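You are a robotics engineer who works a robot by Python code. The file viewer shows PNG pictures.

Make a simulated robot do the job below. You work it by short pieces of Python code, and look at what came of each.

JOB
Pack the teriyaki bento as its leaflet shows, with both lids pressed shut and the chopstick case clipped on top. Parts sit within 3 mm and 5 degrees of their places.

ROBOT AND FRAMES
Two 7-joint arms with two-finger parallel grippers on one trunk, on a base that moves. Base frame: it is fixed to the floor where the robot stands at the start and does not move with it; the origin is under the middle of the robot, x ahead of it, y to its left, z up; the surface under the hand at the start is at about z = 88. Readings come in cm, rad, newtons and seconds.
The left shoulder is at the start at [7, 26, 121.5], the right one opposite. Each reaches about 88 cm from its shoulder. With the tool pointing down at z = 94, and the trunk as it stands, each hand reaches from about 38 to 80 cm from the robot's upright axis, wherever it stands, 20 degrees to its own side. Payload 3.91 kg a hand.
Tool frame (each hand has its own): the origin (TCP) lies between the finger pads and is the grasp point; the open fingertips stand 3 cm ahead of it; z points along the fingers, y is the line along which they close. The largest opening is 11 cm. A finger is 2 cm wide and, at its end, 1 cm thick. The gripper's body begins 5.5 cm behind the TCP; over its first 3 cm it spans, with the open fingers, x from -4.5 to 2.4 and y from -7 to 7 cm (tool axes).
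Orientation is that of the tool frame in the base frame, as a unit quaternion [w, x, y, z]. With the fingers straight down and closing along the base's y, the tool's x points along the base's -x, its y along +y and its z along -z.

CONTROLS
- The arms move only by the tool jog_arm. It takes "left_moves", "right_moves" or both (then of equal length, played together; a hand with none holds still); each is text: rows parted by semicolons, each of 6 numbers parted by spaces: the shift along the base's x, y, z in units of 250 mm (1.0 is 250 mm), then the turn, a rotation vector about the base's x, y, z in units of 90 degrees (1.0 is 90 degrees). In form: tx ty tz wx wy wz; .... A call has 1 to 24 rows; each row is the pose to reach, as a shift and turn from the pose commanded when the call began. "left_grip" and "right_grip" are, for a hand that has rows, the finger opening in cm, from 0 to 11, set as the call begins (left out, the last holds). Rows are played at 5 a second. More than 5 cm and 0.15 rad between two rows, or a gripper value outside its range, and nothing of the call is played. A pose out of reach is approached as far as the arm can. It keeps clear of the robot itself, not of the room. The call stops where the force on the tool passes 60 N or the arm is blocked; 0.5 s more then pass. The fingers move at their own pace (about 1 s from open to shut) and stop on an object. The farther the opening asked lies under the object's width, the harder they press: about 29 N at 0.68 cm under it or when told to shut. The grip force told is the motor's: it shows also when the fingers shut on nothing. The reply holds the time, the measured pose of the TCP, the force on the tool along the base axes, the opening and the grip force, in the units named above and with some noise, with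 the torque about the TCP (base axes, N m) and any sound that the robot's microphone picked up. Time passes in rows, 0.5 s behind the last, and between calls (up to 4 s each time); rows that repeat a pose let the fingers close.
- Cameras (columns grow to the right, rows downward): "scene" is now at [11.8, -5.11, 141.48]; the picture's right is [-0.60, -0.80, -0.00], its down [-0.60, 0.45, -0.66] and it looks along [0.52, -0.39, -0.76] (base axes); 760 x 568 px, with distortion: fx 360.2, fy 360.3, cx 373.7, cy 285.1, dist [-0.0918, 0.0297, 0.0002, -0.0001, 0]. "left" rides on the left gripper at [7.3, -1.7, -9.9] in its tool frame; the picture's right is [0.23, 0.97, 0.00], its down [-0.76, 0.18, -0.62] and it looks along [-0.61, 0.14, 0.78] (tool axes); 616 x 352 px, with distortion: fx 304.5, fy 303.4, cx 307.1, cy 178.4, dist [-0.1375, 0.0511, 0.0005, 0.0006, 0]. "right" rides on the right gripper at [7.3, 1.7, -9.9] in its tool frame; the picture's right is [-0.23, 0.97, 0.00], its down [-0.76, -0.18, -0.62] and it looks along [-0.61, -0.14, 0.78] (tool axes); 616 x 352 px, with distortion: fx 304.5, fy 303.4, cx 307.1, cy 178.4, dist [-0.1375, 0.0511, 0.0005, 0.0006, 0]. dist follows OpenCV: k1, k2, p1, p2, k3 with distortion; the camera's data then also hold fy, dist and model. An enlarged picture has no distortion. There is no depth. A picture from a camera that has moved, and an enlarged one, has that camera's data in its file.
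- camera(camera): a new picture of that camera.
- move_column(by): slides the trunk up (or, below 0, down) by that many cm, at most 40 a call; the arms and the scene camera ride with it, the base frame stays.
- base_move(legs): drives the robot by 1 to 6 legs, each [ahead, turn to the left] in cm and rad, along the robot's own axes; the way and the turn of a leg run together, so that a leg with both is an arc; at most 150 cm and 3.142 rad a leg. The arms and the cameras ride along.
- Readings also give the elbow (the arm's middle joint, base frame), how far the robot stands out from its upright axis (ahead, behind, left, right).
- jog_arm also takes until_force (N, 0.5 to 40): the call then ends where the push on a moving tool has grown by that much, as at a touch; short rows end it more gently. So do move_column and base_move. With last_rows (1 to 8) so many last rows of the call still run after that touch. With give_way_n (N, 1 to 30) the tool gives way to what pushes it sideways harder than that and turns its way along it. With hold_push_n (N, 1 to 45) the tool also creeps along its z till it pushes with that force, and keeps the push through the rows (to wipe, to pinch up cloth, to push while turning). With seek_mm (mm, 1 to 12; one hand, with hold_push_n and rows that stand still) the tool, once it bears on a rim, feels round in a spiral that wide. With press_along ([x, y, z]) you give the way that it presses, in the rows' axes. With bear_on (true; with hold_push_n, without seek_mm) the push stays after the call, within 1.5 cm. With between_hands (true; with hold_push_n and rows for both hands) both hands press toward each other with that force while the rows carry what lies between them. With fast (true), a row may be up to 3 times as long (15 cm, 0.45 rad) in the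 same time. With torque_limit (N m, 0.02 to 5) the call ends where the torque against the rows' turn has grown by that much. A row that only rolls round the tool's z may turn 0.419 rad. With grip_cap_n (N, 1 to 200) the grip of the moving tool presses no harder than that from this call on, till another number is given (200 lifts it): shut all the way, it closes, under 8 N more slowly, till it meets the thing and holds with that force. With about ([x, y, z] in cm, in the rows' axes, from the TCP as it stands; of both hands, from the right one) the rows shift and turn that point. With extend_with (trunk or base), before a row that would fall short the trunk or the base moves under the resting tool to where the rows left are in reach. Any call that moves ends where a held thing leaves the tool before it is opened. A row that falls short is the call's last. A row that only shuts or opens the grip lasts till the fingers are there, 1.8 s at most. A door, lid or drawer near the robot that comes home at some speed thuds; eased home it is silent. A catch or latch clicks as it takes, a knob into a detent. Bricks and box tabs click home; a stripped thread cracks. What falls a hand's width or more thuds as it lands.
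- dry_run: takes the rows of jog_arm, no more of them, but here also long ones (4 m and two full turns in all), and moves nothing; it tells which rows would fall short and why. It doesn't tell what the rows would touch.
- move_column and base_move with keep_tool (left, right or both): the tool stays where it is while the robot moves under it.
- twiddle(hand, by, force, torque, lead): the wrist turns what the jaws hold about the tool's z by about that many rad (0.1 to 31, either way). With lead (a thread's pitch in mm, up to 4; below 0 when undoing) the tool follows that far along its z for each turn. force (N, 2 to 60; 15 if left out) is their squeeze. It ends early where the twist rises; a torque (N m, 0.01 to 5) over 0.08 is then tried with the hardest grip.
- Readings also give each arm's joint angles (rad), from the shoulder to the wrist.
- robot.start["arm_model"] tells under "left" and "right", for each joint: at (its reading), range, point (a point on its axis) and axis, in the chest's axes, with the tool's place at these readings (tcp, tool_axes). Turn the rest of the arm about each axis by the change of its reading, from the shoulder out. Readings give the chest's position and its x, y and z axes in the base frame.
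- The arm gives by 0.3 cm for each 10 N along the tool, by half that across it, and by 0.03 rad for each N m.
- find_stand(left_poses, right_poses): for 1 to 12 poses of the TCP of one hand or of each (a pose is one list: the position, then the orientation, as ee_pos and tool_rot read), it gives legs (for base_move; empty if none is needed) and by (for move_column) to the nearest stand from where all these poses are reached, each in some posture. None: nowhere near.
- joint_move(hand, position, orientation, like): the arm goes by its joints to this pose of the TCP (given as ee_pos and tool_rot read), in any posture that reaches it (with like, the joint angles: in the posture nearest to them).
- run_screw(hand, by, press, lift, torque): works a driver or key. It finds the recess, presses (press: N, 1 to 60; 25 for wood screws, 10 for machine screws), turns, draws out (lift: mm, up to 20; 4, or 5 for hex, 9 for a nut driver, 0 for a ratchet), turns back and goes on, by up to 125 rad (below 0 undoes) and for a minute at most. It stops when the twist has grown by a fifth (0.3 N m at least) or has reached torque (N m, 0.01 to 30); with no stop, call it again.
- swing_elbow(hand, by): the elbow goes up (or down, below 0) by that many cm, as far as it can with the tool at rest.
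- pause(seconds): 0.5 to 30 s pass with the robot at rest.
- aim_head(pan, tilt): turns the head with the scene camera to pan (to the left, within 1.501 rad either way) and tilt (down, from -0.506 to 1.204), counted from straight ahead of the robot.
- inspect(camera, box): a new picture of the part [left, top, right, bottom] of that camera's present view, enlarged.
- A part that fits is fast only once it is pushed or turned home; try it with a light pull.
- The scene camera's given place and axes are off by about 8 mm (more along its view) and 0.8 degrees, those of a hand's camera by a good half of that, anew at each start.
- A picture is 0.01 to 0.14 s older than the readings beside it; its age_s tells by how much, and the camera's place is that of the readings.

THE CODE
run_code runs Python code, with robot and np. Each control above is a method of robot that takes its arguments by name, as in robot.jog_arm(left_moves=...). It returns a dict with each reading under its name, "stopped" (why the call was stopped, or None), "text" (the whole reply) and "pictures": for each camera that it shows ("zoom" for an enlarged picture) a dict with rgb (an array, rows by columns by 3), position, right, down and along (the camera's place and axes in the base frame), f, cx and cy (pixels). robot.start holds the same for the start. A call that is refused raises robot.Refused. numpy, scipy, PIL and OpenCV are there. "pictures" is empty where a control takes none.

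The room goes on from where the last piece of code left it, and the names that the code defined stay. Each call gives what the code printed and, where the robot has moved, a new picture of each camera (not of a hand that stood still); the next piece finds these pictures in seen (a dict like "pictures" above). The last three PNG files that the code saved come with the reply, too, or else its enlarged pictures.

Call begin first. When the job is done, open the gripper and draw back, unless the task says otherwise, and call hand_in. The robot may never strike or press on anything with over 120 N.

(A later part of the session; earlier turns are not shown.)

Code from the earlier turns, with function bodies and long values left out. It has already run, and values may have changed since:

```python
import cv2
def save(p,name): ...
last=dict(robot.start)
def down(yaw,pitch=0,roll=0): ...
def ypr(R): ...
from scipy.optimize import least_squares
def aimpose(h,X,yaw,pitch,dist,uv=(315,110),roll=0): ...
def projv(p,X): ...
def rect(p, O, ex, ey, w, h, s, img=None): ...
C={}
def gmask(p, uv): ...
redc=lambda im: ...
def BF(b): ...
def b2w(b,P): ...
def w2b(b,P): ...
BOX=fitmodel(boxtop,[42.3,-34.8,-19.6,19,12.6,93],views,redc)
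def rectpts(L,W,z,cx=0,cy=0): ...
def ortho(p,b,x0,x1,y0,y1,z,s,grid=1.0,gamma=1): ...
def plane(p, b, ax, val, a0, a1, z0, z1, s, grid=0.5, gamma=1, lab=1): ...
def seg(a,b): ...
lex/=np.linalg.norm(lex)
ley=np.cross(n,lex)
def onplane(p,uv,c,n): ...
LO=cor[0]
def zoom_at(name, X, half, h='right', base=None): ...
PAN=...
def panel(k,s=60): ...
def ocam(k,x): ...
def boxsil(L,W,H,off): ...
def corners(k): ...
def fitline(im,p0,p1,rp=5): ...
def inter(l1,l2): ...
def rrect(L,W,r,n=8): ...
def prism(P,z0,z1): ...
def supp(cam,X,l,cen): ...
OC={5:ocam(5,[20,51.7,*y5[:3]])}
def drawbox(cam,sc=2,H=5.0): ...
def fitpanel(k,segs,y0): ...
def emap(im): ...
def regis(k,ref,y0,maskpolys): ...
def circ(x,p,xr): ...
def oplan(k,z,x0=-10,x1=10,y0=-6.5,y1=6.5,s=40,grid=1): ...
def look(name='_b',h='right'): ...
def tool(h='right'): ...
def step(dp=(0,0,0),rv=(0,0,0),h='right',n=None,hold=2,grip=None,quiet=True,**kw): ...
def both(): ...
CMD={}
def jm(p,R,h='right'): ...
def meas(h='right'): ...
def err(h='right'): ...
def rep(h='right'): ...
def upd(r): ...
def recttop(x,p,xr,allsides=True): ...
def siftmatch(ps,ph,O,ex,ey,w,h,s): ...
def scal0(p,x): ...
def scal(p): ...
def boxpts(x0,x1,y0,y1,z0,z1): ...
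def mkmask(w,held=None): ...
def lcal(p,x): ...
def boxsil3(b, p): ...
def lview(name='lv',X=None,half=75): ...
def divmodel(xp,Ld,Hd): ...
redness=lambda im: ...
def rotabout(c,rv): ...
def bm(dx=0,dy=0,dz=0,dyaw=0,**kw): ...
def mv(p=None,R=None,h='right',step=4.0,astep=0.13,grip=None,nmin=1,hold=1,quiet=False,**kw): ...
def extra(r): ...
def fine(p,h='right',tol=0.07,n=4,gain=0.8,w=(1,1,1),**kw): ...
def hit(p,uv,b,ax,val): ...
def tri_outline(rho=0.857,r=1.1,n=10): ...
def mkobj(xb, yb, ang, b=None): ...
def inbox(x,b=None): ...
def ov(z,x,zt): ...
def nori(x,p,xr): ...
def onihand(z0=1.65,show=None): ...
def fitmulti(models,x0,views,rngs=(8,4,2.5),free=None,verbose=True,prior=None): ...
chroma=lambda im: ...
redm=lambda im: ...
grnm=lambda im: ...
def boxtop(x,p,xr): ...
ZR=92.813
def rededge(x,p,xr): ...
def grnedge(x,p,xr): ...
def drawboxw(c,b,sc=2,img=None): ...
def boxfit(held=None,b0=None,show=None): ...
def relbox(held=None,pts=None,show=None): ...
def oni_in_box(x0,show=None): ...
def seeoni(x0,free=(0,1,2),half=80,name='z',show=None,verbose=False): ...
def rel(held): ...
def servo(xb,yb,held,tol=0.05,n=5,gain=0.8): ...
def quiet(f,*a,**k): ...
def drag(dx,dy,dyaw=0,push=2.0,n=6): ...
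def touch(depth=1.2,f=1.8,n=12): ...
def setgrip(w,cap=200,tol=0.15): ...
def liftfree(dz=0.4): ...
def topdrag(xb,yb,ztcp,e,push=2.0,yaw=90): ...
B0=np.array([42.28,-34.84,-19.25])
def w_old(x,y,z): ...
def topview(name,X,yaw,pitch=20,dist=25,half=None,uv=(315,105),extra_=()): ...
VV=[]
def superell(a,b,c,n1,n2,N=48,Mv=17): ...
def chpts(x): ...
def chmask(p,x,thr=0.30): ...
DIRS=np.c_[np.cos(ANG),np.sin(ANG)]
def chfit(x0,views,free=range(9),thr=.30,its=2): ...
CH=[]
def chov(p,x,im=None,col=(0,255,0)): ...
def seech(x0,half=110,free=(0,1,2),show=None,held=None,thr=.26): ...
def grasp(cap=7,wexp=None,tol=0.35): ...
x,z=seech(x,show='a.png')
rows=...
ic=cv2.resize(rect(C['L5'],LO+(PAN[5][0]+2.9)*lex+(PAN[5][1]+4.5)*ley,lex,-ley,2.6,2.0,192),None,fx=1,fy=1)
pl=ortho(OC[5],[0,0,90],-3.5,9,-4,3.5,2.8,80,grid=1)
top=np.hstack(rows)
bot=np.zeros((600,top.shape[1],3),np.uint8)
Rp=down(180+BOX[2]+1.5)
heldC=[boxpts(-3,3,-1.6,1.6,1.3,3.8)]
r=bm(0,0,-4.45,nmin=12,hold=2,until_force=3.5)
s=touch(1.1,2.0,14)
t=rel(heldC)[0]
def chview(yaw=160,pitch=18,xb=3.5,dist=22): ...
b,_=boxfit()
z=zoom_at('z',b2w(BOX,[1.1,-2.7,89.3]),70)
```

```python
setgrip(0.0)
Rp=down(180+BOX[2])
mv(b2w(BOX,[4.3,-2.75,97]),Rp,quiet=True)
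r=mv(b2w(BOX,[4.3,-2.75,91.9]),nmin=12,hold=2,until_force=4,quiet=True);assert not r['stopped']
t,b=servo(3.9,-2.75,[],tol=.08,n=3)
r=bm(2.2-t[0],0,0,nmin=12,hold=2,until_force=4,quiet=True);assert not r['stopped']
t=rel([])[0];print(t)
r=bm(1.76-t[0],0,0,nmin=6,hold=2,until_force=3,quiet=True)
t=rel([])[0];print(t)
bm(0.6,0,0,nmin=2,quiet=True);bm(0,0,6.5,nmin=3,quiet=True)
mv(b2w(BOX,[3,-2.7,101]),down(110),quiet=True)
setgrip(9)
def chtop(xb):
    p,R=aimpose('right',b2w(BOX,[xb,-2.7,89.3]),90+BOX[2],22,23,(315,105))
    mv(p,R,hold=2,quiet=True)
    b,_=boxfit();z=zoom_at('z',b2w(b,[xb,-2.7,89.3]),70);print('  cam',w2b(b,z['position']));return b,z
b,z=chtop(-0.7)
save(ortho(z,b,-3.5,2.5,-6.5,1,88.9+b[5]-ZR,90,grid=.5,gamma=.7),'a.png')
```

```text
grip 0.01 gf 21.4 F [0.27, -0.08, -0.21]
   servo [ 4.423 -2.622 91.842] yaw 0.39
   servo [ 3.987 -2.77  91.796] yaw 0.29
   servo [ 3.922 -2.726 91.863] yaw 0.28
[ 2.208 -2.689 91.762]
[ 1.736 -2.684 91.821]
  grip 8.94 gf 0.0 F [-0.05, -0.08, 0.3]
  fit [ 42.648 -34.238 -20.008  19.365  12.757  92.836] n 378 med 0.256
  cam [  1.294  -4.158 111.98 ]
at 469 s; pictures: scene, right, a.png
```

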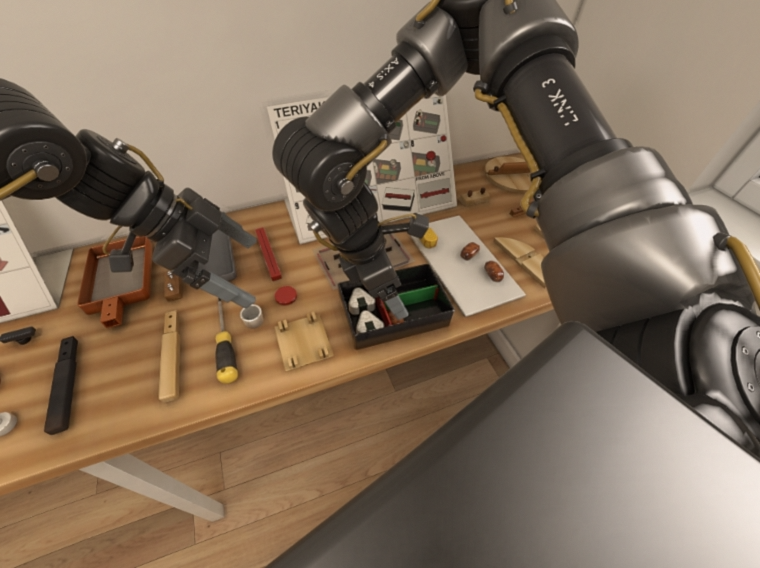

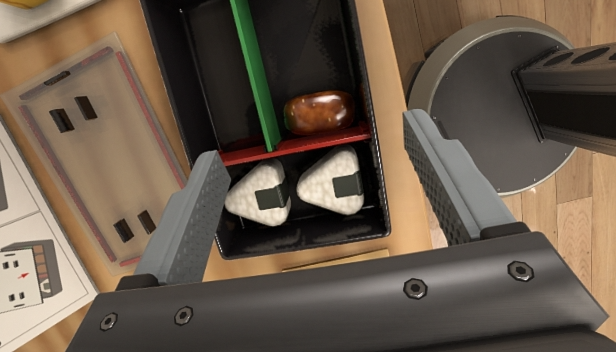

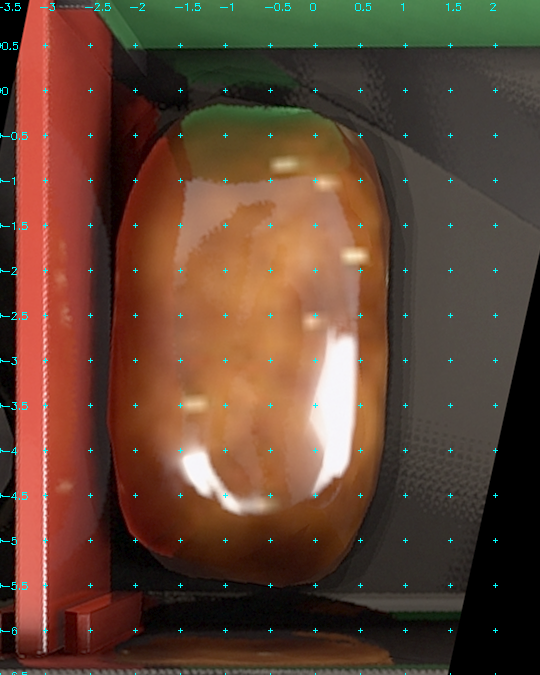

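```python
def pickch(k):
    xk=CH[k];Rk=down(xk[2]+180)
    mv(CMD['right'][0]*[1,1,0]+[0,0,103],down(110),quiet=True)
    mv([xk[0],xk[1],102],Rk,quiet=True);setgrip(4.4)
    mv([xk[0],xk[1],95.0],hold=2,quiet=True)
    x,z=seech(xk);pt,Rt=z['tool']
    d=np.r_[x[:2]+0.08*Rt[:2,0],92.1]-pt;print('  d',d);assert np.abs(d[:2]).max()<.5
    r=mv(CMD['right'][0]+d,nmin=10,hold=2,until_force=3.5,quiet=True);assert not r['stopped']
    x,z=seech(x)
    grasp(7,2.9)
    x,z=seech(x)
    bm(0,0,2,nmin=6,hold=2,quiet=True);x[3]+=2
    x,z=seech(x,show='a.png');return x
x=pickch(2)
```

```text
grip 4.43 gf 0.0 F [-0.12, -0.19, 0.12]
  chicken in tool [-0.098  0.14   5.741] ang -0.76
  d [-0.079 -0.137 -3.052]
  chicken in tool [-0.057 -0.21   2.518] ang -1.13
t 483 p [ 37.498 -58.259  91.93 ] box [24.329  3.425 91.93 ] ypr [161.674  -0.192   0.149] e [ 0.11  -0.013 -0.018] F [-0.04, 0.07, 0.65] T [0.0, 0.0, 0.0] w 2.89 gf 4.8
  chicken in tool [-0.117 -0.025  2.519] ang -3.85
  chicken in tool [-0.21   0.012  2.499] ang -4.68
at 485 s; pictures: scene, right, a.png
```

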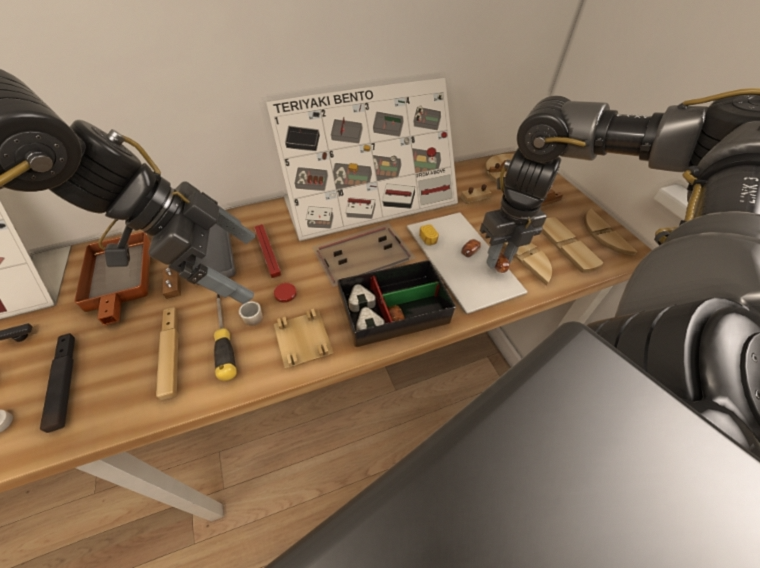

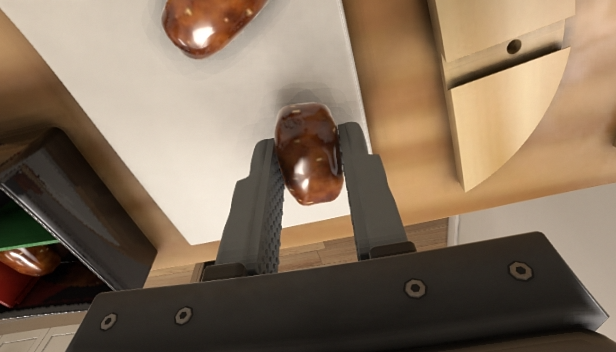

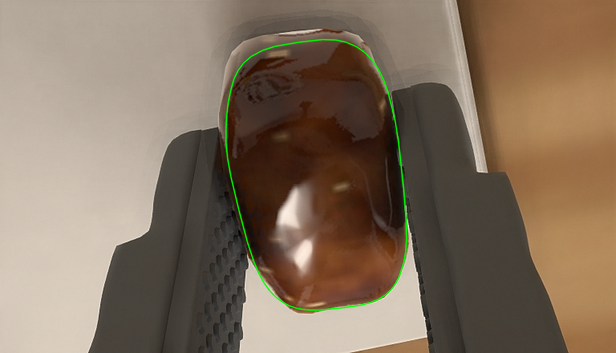

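```python
def placech(xb,yb,wopen=3.4,dyaw=2.0,tol=.08):
    mv(CMD['right'][0]*[1,1,0]+[0,0,99.8],nmin=2,quiet=True)
    Rp=down(180+BOX[2]+dyaw)
    mv(b2w(BOX,[xb,yb,99.5]),Rp,step=3,quiet=True)
    mv(b2w(BOX,[xb,yb,97.0]),hold=2,quiet=True)
    t,b=servo(xb,yb,heldC,tol=tol,n=3)
    r=bm(0,0,94.4-t[2],nmin=8,hold=2,until_force=3.5,quiet=True);assert not r['stopped']
    t,b=servo(xb,yb,heldC,tol=tol,n=4)
    r=bm(0,0,92.45-t[2],nmin=12,hold=2,until_force=3,quiet=True);assert not r['stopped']
    t,b=servo(xb,yb,heldC,tol=tol,n=3)
    s=touch(1.2,2.0,14);assert s
    t=rel(heldC)[0];print('  down at',t);assert abs(t[2]-91.7)<0.3
    setgrip(wopen);liftfree()
    bm(0,0,6,nmin=8,quiet=True)
placech(5.92,-2.68)
```

```text
servo [ 6.138 -2.605 96.743] yaw 2.36
   servo [ 5.905 -2.7   96.792] yaw 2.34
   servo [ 5.832 -2.592 94.534] yaw 2.34
   servo [ 5.907 -2.696 94.628] yaw 2.36
   servo [ 5.927 -2.652 92.319] yaw 2.29
  >> ['stopped in row 12 (right hand): the force on the tool changed by as much as was asked']
t 498 p [ 38.091 -38.723  91.643] box [ 5.773 -2.712 91.643] ypr [162.219  -0.434  -0.114] e [0.107 0.007 0.   ] F [-1.1, 0.4, 0.2] T [0.01, -0.02, 0.0] w 2.89 gf 4.7
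  down at [ 5.825 -2.635 91.585]
  grip 3.35 gf 0.0 F [-0.03, -0.05, 0.16]
  lift test F [0.07, 0.34, -0.11]
at 504 s; pictures: scene, right, 1217_zoom.png, 1218_zoom.png, 1219_zoom.png
```

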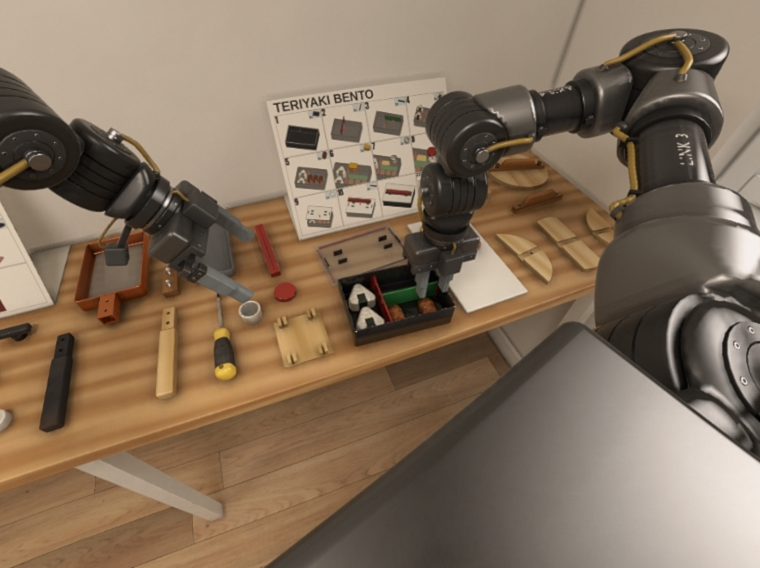

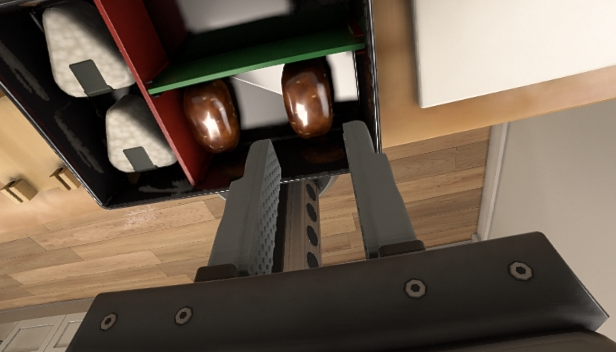

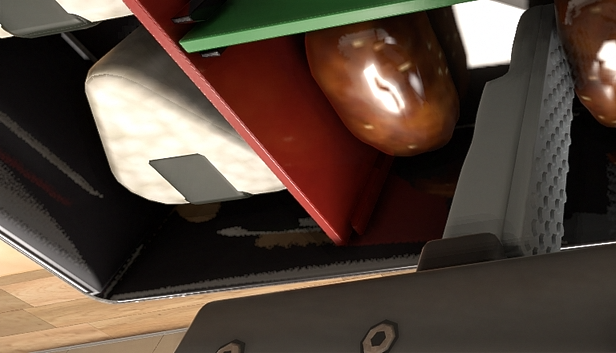

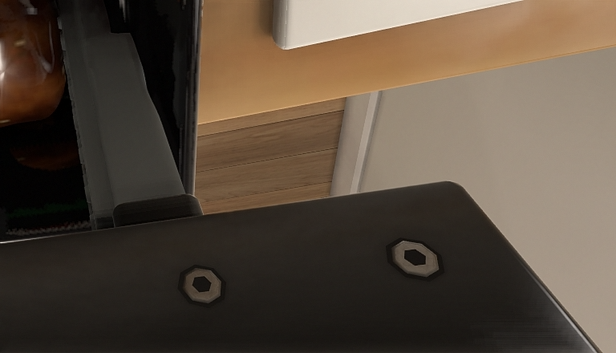

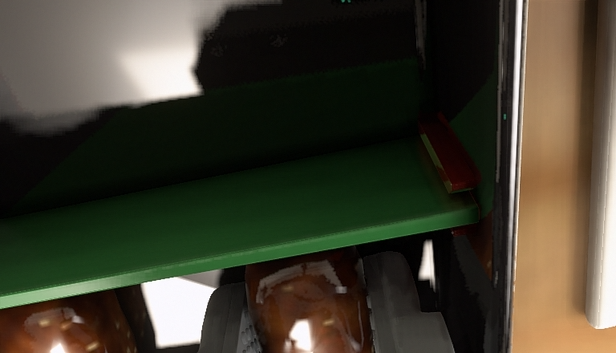

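```python
setgrip(0.0)
Rp=down(180+BOX[2]+1.0)
mv(b2w(BOX,[2.6,-2.7,96]),Rp,hold=2,quiet=True)
t,b=servo(2.6,-2.7,[],tol=.1,n=2)
r=bm(0,0,91.85-t[2],nmin=12,hold=2,until_force=3.5,quiet=True);assert not r['stopped']
t=rel([])[0];print(t)
r=bm(4.8-t[0],-2.7-t[1],0,nmin=12,hold=2,until_force=4,quiet=True);assert not r['stopped']
t=rel([])[0];print(t)
r=bm(5.27-t[0],0,0,nmin=6,hold=2,until_force=3,quiet=True)
t=rel([])[0];print(t)
bm(-0.6,0,0,nmin=2,quiet=True);bm(0,0,6.5,nmin=3,quiet=True)
mv(b2w(BOX,[3,-2.7,101]),down(110),quiet=True)
setgrip(9)
b,z=chtop(3.5)
z=zoom_at('z',b2w(b,[3.5,-2.7,89.3]),154)
save(ortho(z,b,-3.5,10,-6.5,1,88.9+b[5]-ZR,90,grid=.5,gamma=.7),'a.png')
```

```text
grip 0.0 gf 23.1 F [-0.06, -0.01, -0.12]
   servo [ 2.747 -2.754 95.712] yaw 1.19
   servo [ 2.538 -2.603 95.857] yaw 1.19
[ 2.592 -2.546 91.969]
[ 4.802 -2.739 91.962]
[ 5.23  -2.727 91.958]
  grip 9.0 gf 0.0 F [0.17, -0.02, 0.0]
  fit [ 42.673 -34.26  -19.995  19.365  12.757  92.828] n 378 med 0.246
  cam [  5.468  -4.141 112.01 ]
at 523 s; pictures: scene, right, a.png
```

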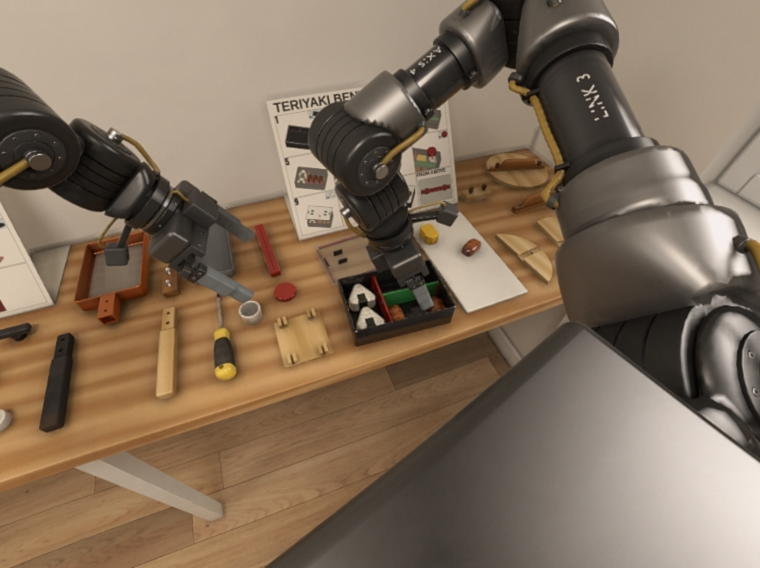

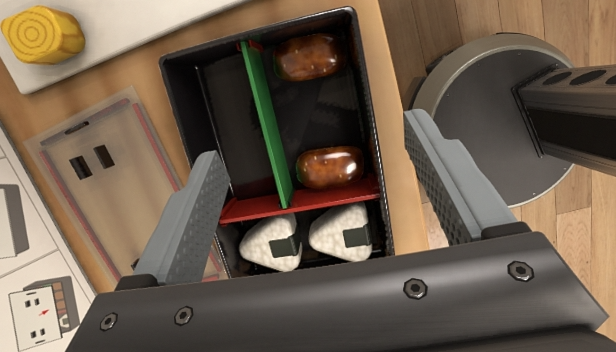

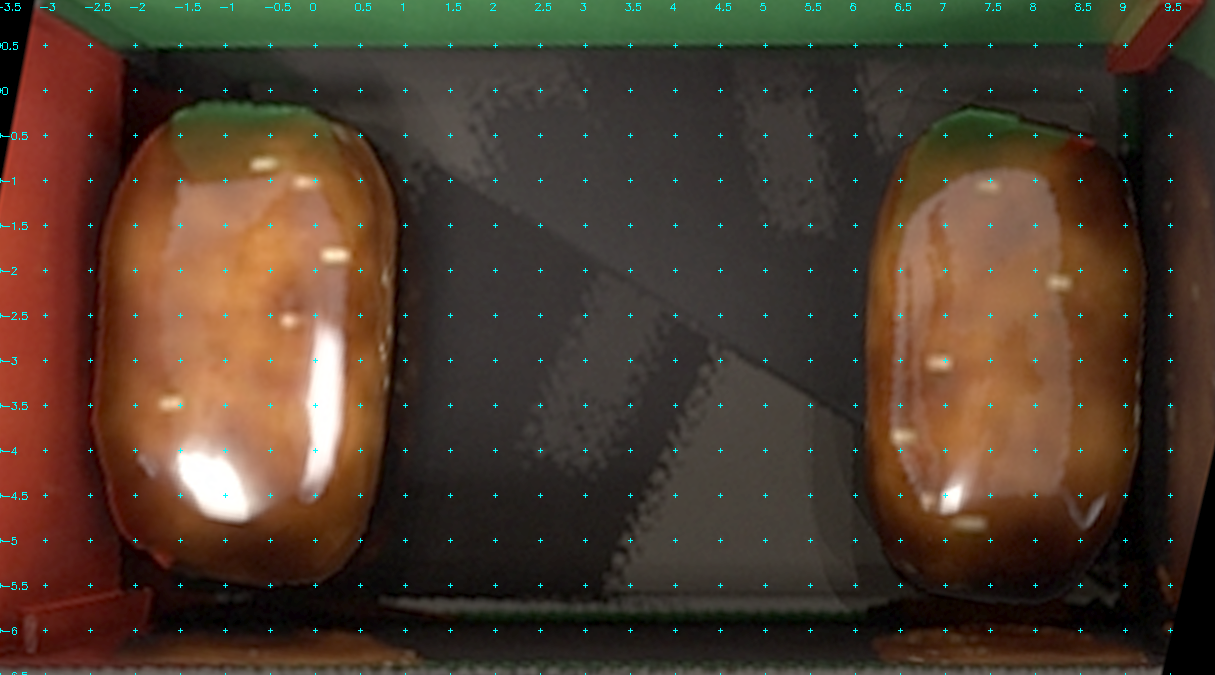

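```python
x=pickch(1)
pt,Rt=meas();xin=(Rt.T@(np.array([x[0],x[1],x[3]])-pt));print(xin)
```

```text
grip 4.47 gf 0.1 F [-0.05, 0.08, -0.03]
  chicken in tool [-0.191  0.145  5.562] ang -2.18
  d [-0.164  0.111 -2.948]
  chicken in tool [ 0.273 -0.076  2.509] ang -2.34
t 536 p [ 44.747 -58.312  91.972] box [21.896 10.253 91.972] ypr [98.046 -0.468  0.128] e [ 0.09  -0.033 -0.08 ] F [0.1, -0.1, 0.81] T [0.0, 0.02, -0.01] w 2.88 gf 5.4
  chicken in tool [0.244 0.053 2.483] ang -3.5
  chicken in tool [0.265 0.033 2.503] ang -2.84
[0.265 0.033 2.503]
at 538 s; pictures: scene, right, a.png
```

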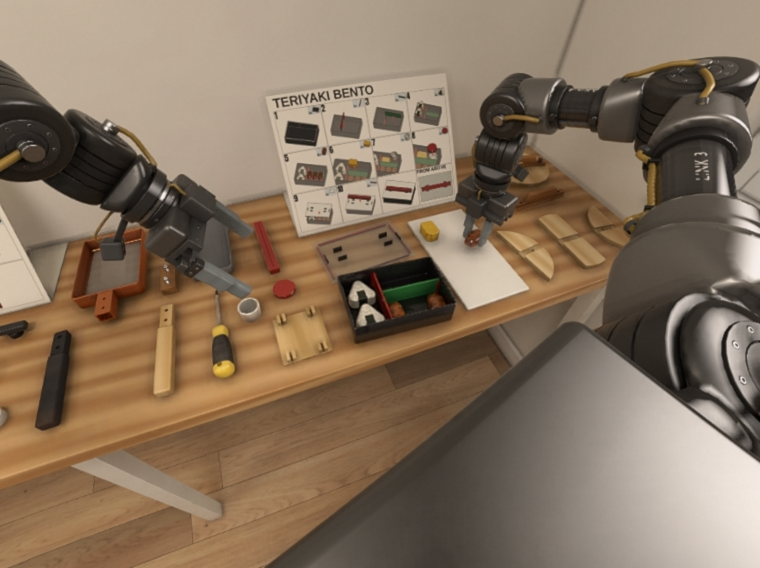

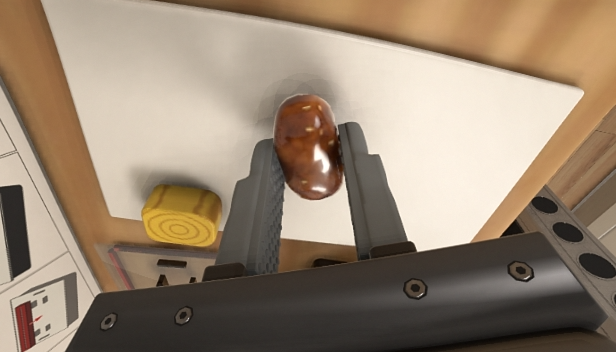

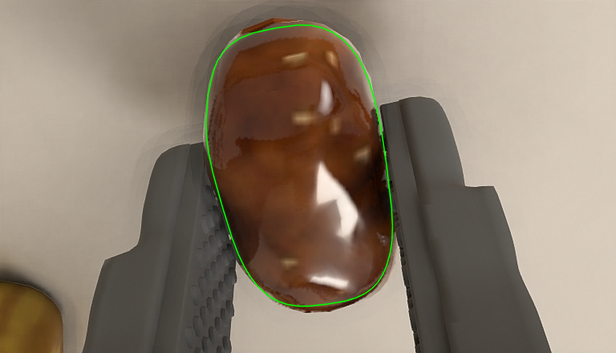

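```python
print(last['chest position'])
placech(3.52,-2.81,wopen=3.27,dyaw=2.0,tol=.06)
mv(b2w(BOX,[3,-2.7,101]),down(110),quiet=True)
setgrip(9)
b,z=chtop(3.5)
z=zoom_at('z',b2w(b,[3.5,-2.7,89.3]),154)
save(ortho(z,b,-3.5,10,-6.5,1,88.9+b[5]-ZR,90,grid=.5,gamma=.7),'a.png')
```

```text
[0.08, 0.1, 123.35]
   servo [ 3.554 -2.626 97.056] yaw 2.13
   servo [ 3.534 -2.763 97.002] yaw 2.13
   servo [ 3.593 -2.797 94.275] yaw 2.2
   servo [ 3.463 -2.856 94.359] yaw 2.2
   servo [ 3.431 -2.805 92.422] yaw 2.09
   servo [ 3.544 -2.828 92.406] yaw 2.11
  >> ['stopped in row 11 (right hand): the force on the tool changed by as much as was asked']
t 553 p [ 38.793 -36.588  91.751] box [ 3.527 -2.785 91.751] ypr [161.989  -0.155  -0.092] e [ 0.168 -0.084  0.   ] F [0.6, -0.4, 1.5] T [0.01, 0.01, -0.02] w 2.88 gf 5.4
  down at [ 3.566 -2.788 91.718]
  grip 3.26 gf 0.0 F [0.0, 0.0, 0.19]
  lift test F [0.05, 0.3, 0.11]
  grip 9.04 gf 0.0 F [-0.08, -0.13, -0.17]
  fit [ 42.585 -34.295 -19.942  19.365  12.757  92.767] n 376 med 0.251
  cam [  5.459  -4.075 111.911]
at 564 s; pictures: scene, right, a.png
```

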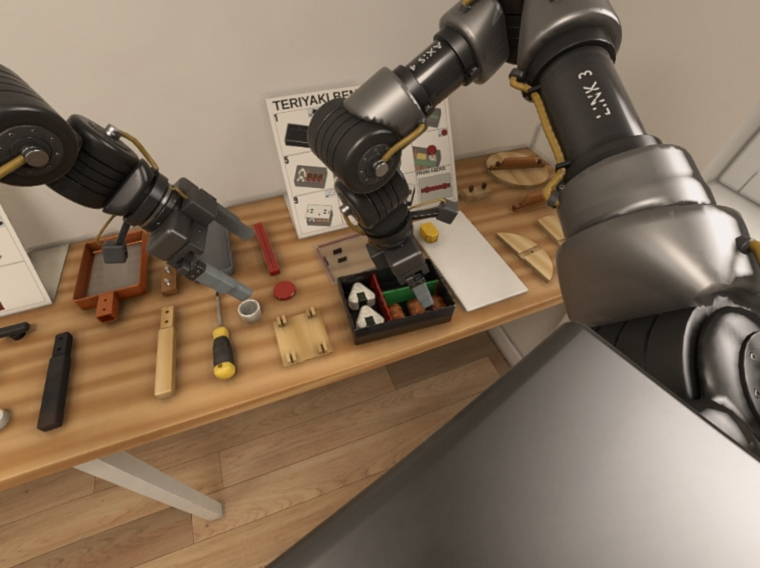

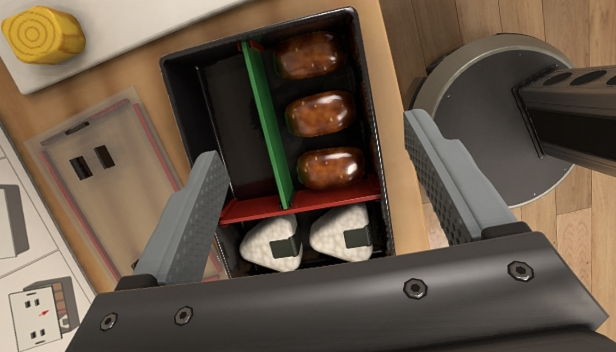

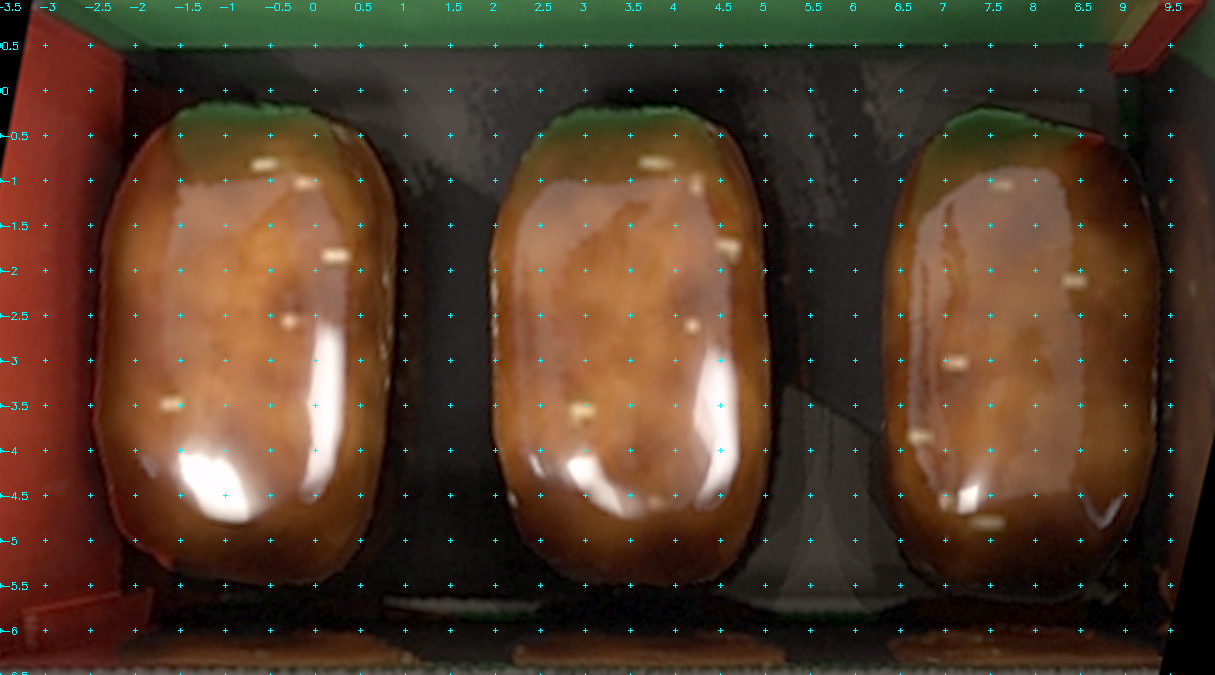

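```python
def topdrag(xb,yb,ztcp,e,push=2.0,yaw=90,ztol=.35):
    assert last['right_grip_width']<0.15
    mv(b2w(BOX,[xb,yb,max(CMD['right'][0][2],97.2)]),down(yaw+BOX[2]-e[2]),quiet=True)
    r=mv(b2w(BOX,[xb,yb,ztcp+0.8]),nmin=8,hold=2,until_force=4,quiet=True);assert not r['stopped']
    quiet(servo,xb,yb,[],tol=.1,n=2)
    s=quiet(touch,1.4,2.0,14);assert s
    t0=rel([])[0];print('  touch at',t0);assert abs(t0[2]-ztcp)<ztol
    quiet(drag,e[0],e[1],e[2],push=push,n=8)
    t1=rel([])[0];print('  moved',t1-t0,last.get('right_mean force'))
    bm(0,0,0.6,nmin=6,hold=1,quiet=True)
    mv(CMD['right'][0]*[1,1,0]+[0,0,99.2],nmin=3,quiet=True)
BOX[:3]=[42.62,-34.25,-19.97]
mv(b2w(BOX,[0,-2.7,100]),down(90+BOX[2]),quiet=True);setgrip(0.0)
topdrag(-0.68,-2.83,93.7,[0.57,0.13,1.5],push=1.5,ztol=.5)
def chlook():
    setgrip(9)
    b,z=chtop(3.5)
    z=zoom_at('z',b2w(b,[3.5,-2.7,89.3]),154)
    im=ortho(z,b,-3.5,10,-6.5,1,88.9+b[5]-ZR,90,grid=.5,gamma=.7)
    for xc in(-0.12,3.51,7.14):
        P=superell(1.5,2.68,1,3.1,3,60,3)[60:120,:2]+[xc,-2.69]
        cv2.polylines(im,[np.round(np.c_[(P[:,0]+3.5)*90,(1-P[:,1])*90]*16).astype(np.int32)],True,(255,255,0),1,cv2.LINE_AA,4)
    save(im,'a.png');return b,z
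b,z=chlook()
```

```text
grip 0.0 gf 22.4 F [0.21, 0.05, 0.31]
  touch at [-0.714 -2.797 93.553]
  moved [0.598 0.179 0.034] [0.19, 0.38, 1.69]
  grip 8.97 gf 0.1 F [0.18, 0.04, 0.0]
  fit [ 42.625 -34.325 -20.017  19.365  12.757  92.782] n 378 med 0.252
  cam [  5.407  -4.136 112.047]
at 583 s; pictures: scene, a.png
```

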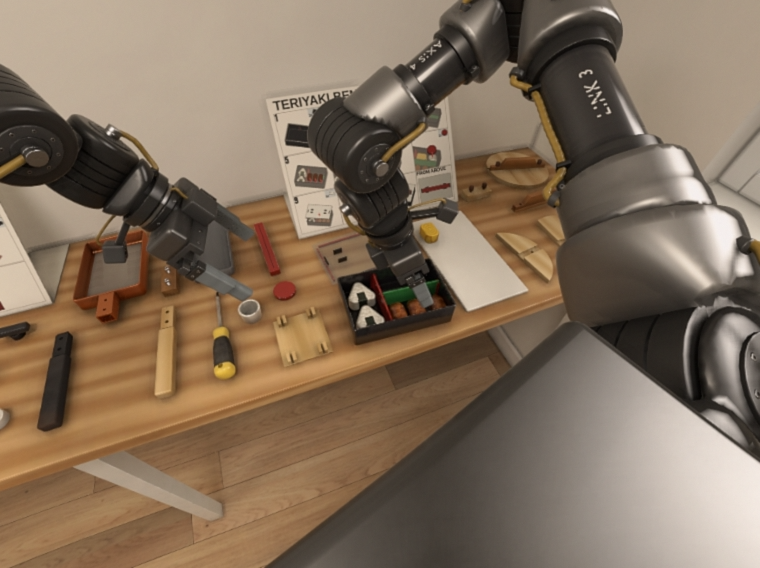

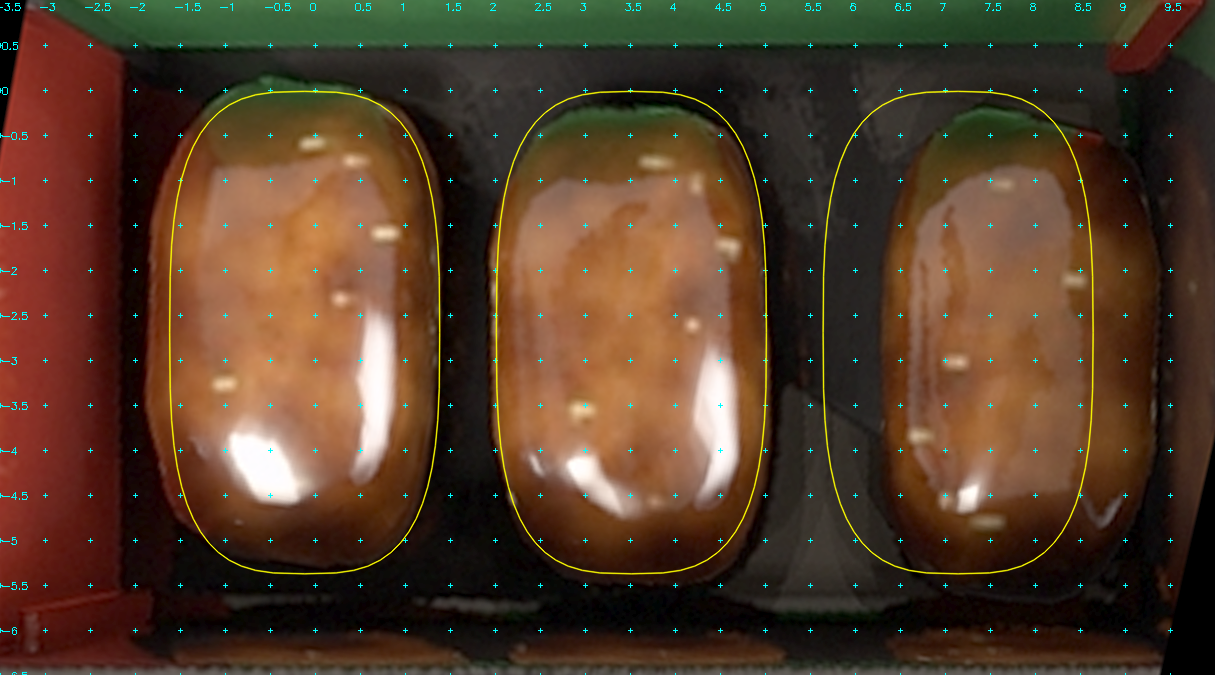

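```python
mv(b2w(BOX,[6,-2.7,100]),down(90+BOX[2]),quiet=True);setgrip(0.0)
topdrag(7.75,-2.9,93.55,[-0.68,0.19,1.0],push=1.5)
topdrag(3.55,-2.8,93.55,[-0.03,0.11,-0.5],push=1.5)
b,z=chlook()
```

```text
grip 0.0 gf 21.3 F [-0.06, -0.12, 0.04]
  touch at [ 7.835 -2.867 93.546]
  moved [-0.89   0.177  0.008] [-0.39, -0.13, 1.05]
  touch at [ 3.587 -2.849 93.556]
  moved [-0.078  0.075 -0.001] [-0.14, -0.04, 0.84]
  grip 8.96 gf 0.0 F [0.19, -0.12, 0.04]
  fit [ 42.649 -34.194 -20.011  19.365  12.757  92.931] n 379 med 0.247
  cam [  5.503  -4.308 112.039]
at 615 s; pictures: scene, a.png
```

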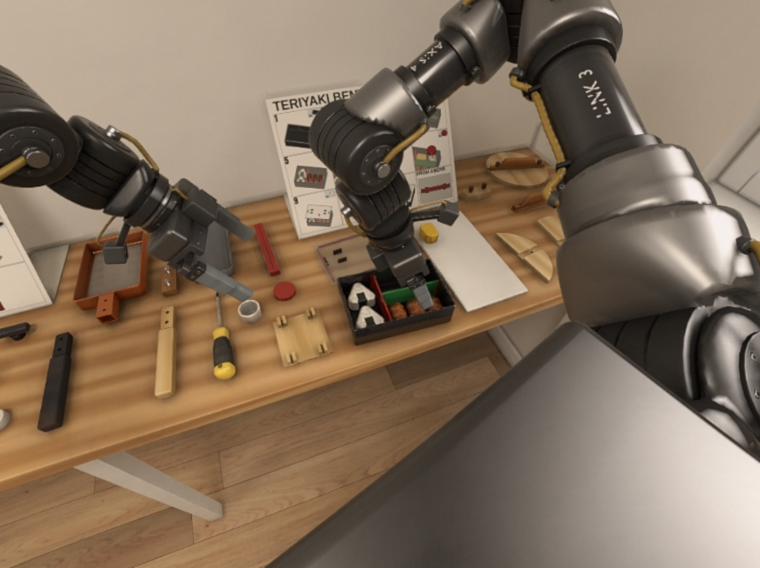

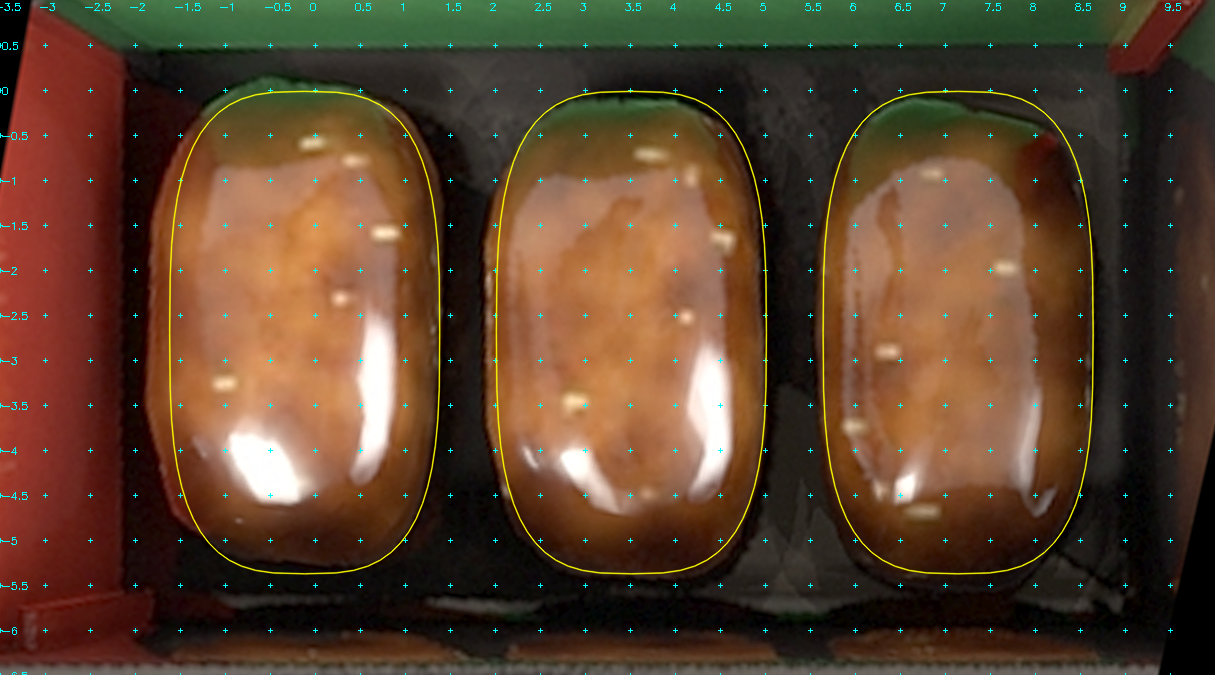

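```python
mv(b2w(BOX,[6,-2.7,100]),down(90+BOX[2]),quiet=True);setgrip(0.0)
topdrag(7.08,-2.8,93.55,[0.05,0.13,0.0],push=1.5)
b,z=chlook()
def eggpts(x):
    # x,y,heading(long axis = local y), ztop, halfw, halfl, r, height
    P=rrect(2*x[4],2*x[5],x[6]);Pi=rrect(2*x[4]-.3,2*x[5]-.3,max(x[6]-.15,.05))
    return b2w(x,np.vstack([prism(P,x[3]-x[7]+.15,x[3]-.15),prism(Pi,x[3]-x[7],x[3])]))
def eggmask(p,x):
    im=cv2.GaussianBlur(p['rgb'].astype(np.float32),(0,0),0.8)
    m=(((im[...,1]-im[...,2])/(im[...,1]+8)>0.42)&(im[...,1]>0.55*im[...,0])&(im[...,0]>im[...,1])).astype(np.uint8)
    u=projv(p,eggpts(x));k=p['f']/np.linalg.norm(np.array(p['position'])-[x[0],x[1],x[3]])
    roi=np.zeros(m.shape,np.uint8);cv2.fillConvexPoly(roi,cv2.convexHull(u.astype(np.int32)),1)
    d=int(.35*k)*2+1;roi=cv2.dilate(roi,cv2.getStructuringElement(cv2.MORPH_ELLIPSE,(d,d)))
    m=cv2.morphologyEx(m*roi,cv2.MORPH_OPEN,np.ones((3,3),np.uint8))
    n,lab,stt,_=cv2.connectedComponentsWithStats(m)
    if n<2: return None
    j=1+stt[1:,4].argmax();vv,uu=np.nonzero(lab==j)
    return cv2.convexHull(np.c_[uu,vv].astype(np.int32))[:,0].astype(float),k
def silfit(ptsf,maskf,x0,views,free,its=2,verbose=True,dirok=None):
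    x=np.array(x0,float);free=list(free)
    for it in range(its):
        obs=[]
        for p in views:
            r=maskf(p,x)
            if r is None: continue
            H,k=r;s=(H@DIRS.T);j=s.argmax(0);P=H[j];h_,w_=p['rgb'].shape[:2]
            X=ptsf(x);u=projv(p,X);jm_=(u@DIRS.T).argmax(0);Pm=u[jm_]
            ok=np.ones(36,bool)
            if dirok is not None: ok&=dirok(X[jm_],x)
            for Q in(P,Pm): ok&=(Q[:,0]>3)&(Q[:,0]<w_-4)&(Q[:,1]>3)&(Q[:,1]<h_-4)
            if ok.sum()<5: continue
            ok[ok]=gmask(p,Pm[ok])
            obs.append((p,s.max(0)+.5,ok,k))
        def f(y):
            z=x.copy();z[free]=y;X=ptsf(z)
            return np.concatenate([(((projv(p,X)@DIRS.T).max(0)-s)/k)[ok] for p,s,ok,k in obs])
        s_=least_squares(f,x[free],loss='cauchy',f_scale=.04,x_scale=.1);x[free]=s_.x
    if verbose: print('  sil',x,'n',len(s_.fun),'med',np.median(np.abs(s_.fun)).round(3))
    return x
def silov(p,X,im=None,col=(0,255,0)):
    im=p['rgb'].copy() if im is None else im
    cv2.polylines(im,[cv2.convexHull((projv(p,X)*16).astype(np.int32))],True,col,1,cv2.LINE_AA,4);return im
EG=silfit(eggpts,eggmask,mkobj(13.7,16.45,90,B0)+[90.93,1.55,2.27,.8,2.4],[v[3] for v in VV]+[C['f%dz'%i] for i in range(6)],range(8));print(inbox(EG,B0))
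save(np.hstack([cv2.resize(silov(v[3],eggpts(EG))[:,90:526],None,fx=.7,fy=.7) for v in VV]),'b.png')
```

```text
grip 0.0 gf 20.8 F [0.17, -0.02, -0.03]
  touch at [ 6.983 -2.826 93.556]
  moved [-0.021  0.127 -0.005] [-0.06, 0.19, 1.14]
  grip 8.95 gf 0.2 F [0.12, -0.03, 0.09]
  fit [ 42.569 -34.234 -19.991  19.365  12.757  92.855] n 377 med 0.254
  cam [  5.237  -4.208 111.694]
  sil [ 53.454 -53.209 -14.525  90.99    1.562   2.275   0.963   2.303] n 376 med 0.039
[13.658 16.605 94.725]
at 634 s; pictures: scene, right, a.png, b.png
```

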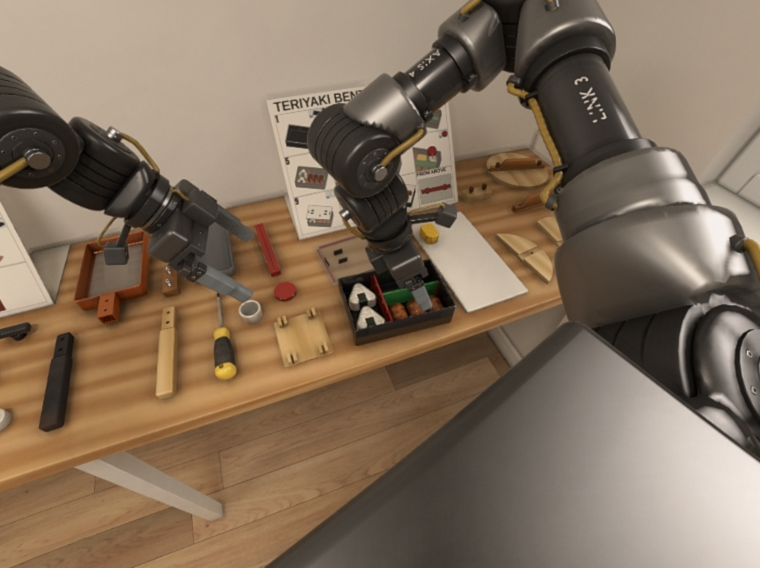

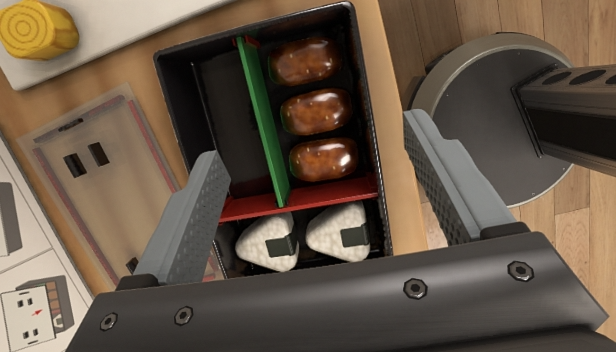

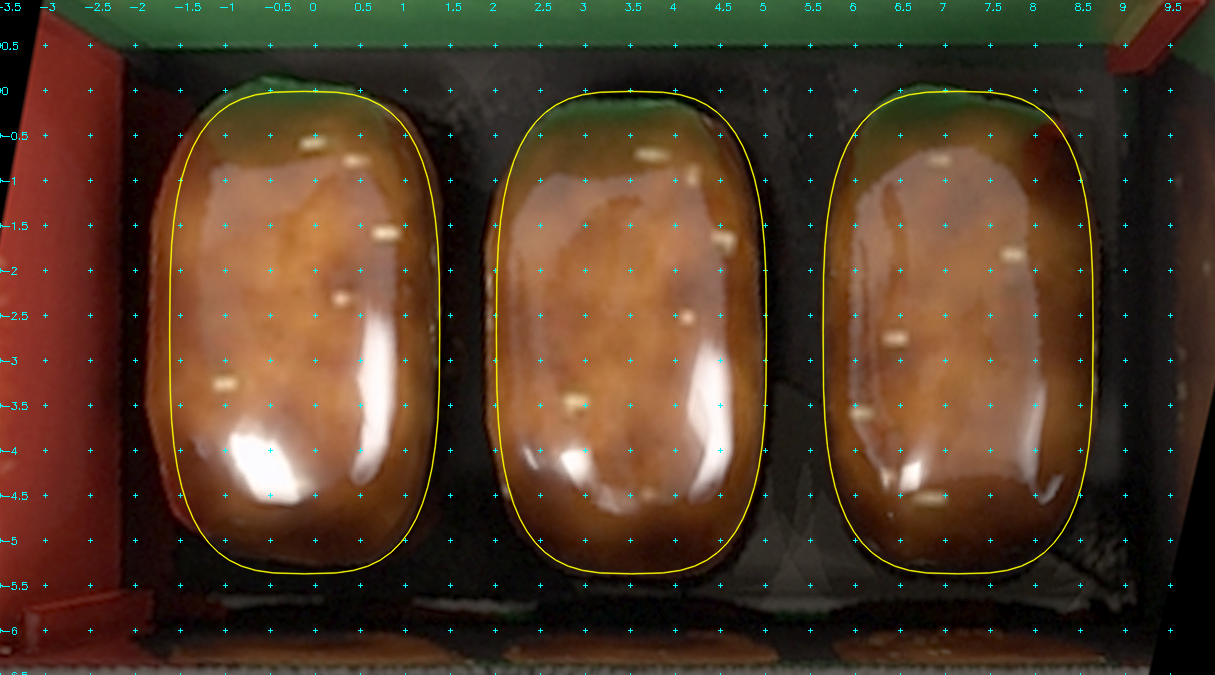

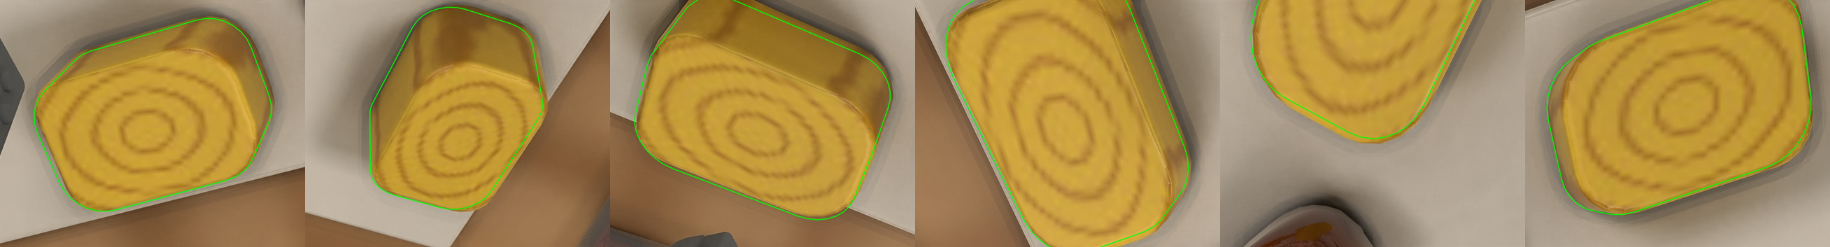

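```python
def seeegg(x0,half=110,free=(0,1,2),show=None,held=None):
    z=zoom_at('z',[x0[0],x0[1],x0[3]-1],half);z['gm']=mkmask(last['right_grip_width'],held)
    x=silfit(eggpts,eggmask,x0,[z],free,its=3,verbose=False)
    pt,Rt=z['tool'];print('  egg top in tool',Rt.T@(np.array([x[0],x[1],x[3]])-pt),'ang',((x[2]+90-ypr(Rt)[0]+90)%180-90).round(2))
    if show: save(silov(z,eggpts(x)),show)
    return x,z
Rk=down(EG[2]+90)
mv(CMD['right'][0]*[1,1,0]+[0,0,103],quiet=True)
mv([EG[0],EG[1],102],Rk,quiet=True);setgrip(6.0)
mv([EG[0],EG[1],96.0],hold=2,quiet=True)
x,z=seeegg(EG);pt,Rt=z['tool']
d=np.r_[x[:2],92.95]-pt;print('  d',d);assert np.abs(d[:2]).max()<.5
r=mv(CMD['right'][0]+d,nmin=10,hold=2,until_force=3.5,quiet=True);assert not r['stopped']
x,z=seeegg(x)
grasp(6,4.55)
ZG=meas()[0][2]
x,z=seeegg(x)
bm(0,0,2,nmin=6,hold=2,quiet=True);x[3]+=2
x,z=seeegg(x,show='a.png')
```

```text
grip 5.96 gf 0.1 F [-0.01, -0.11, -0.21]
  egg top in tool [ 0.202 -0.055  4.84 ] ang 0.12
  d [ 0.003 -0.199 -2.88 ]
  egg top in tool [-0.15   0.11   2.065] ang -2.18
t 647 p [ 53.37  -53.332  92.968] box [14.263 16.621 92.968] ypr [75.801 -0.265 -0.01 ] e [-0.086  0.076 -0.151] F [-0.09, 0.04, 0.37] T [-0.01, -0.05, 0.0] w 4.53 gf 6.0
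  egg top in tool [-0.087 -0.045  1.979] ang -1.33
  egg top in tool [-0.085 -0.046  1.982] ang -1.53
at 648 s; pictures: scene, right, a.png
```

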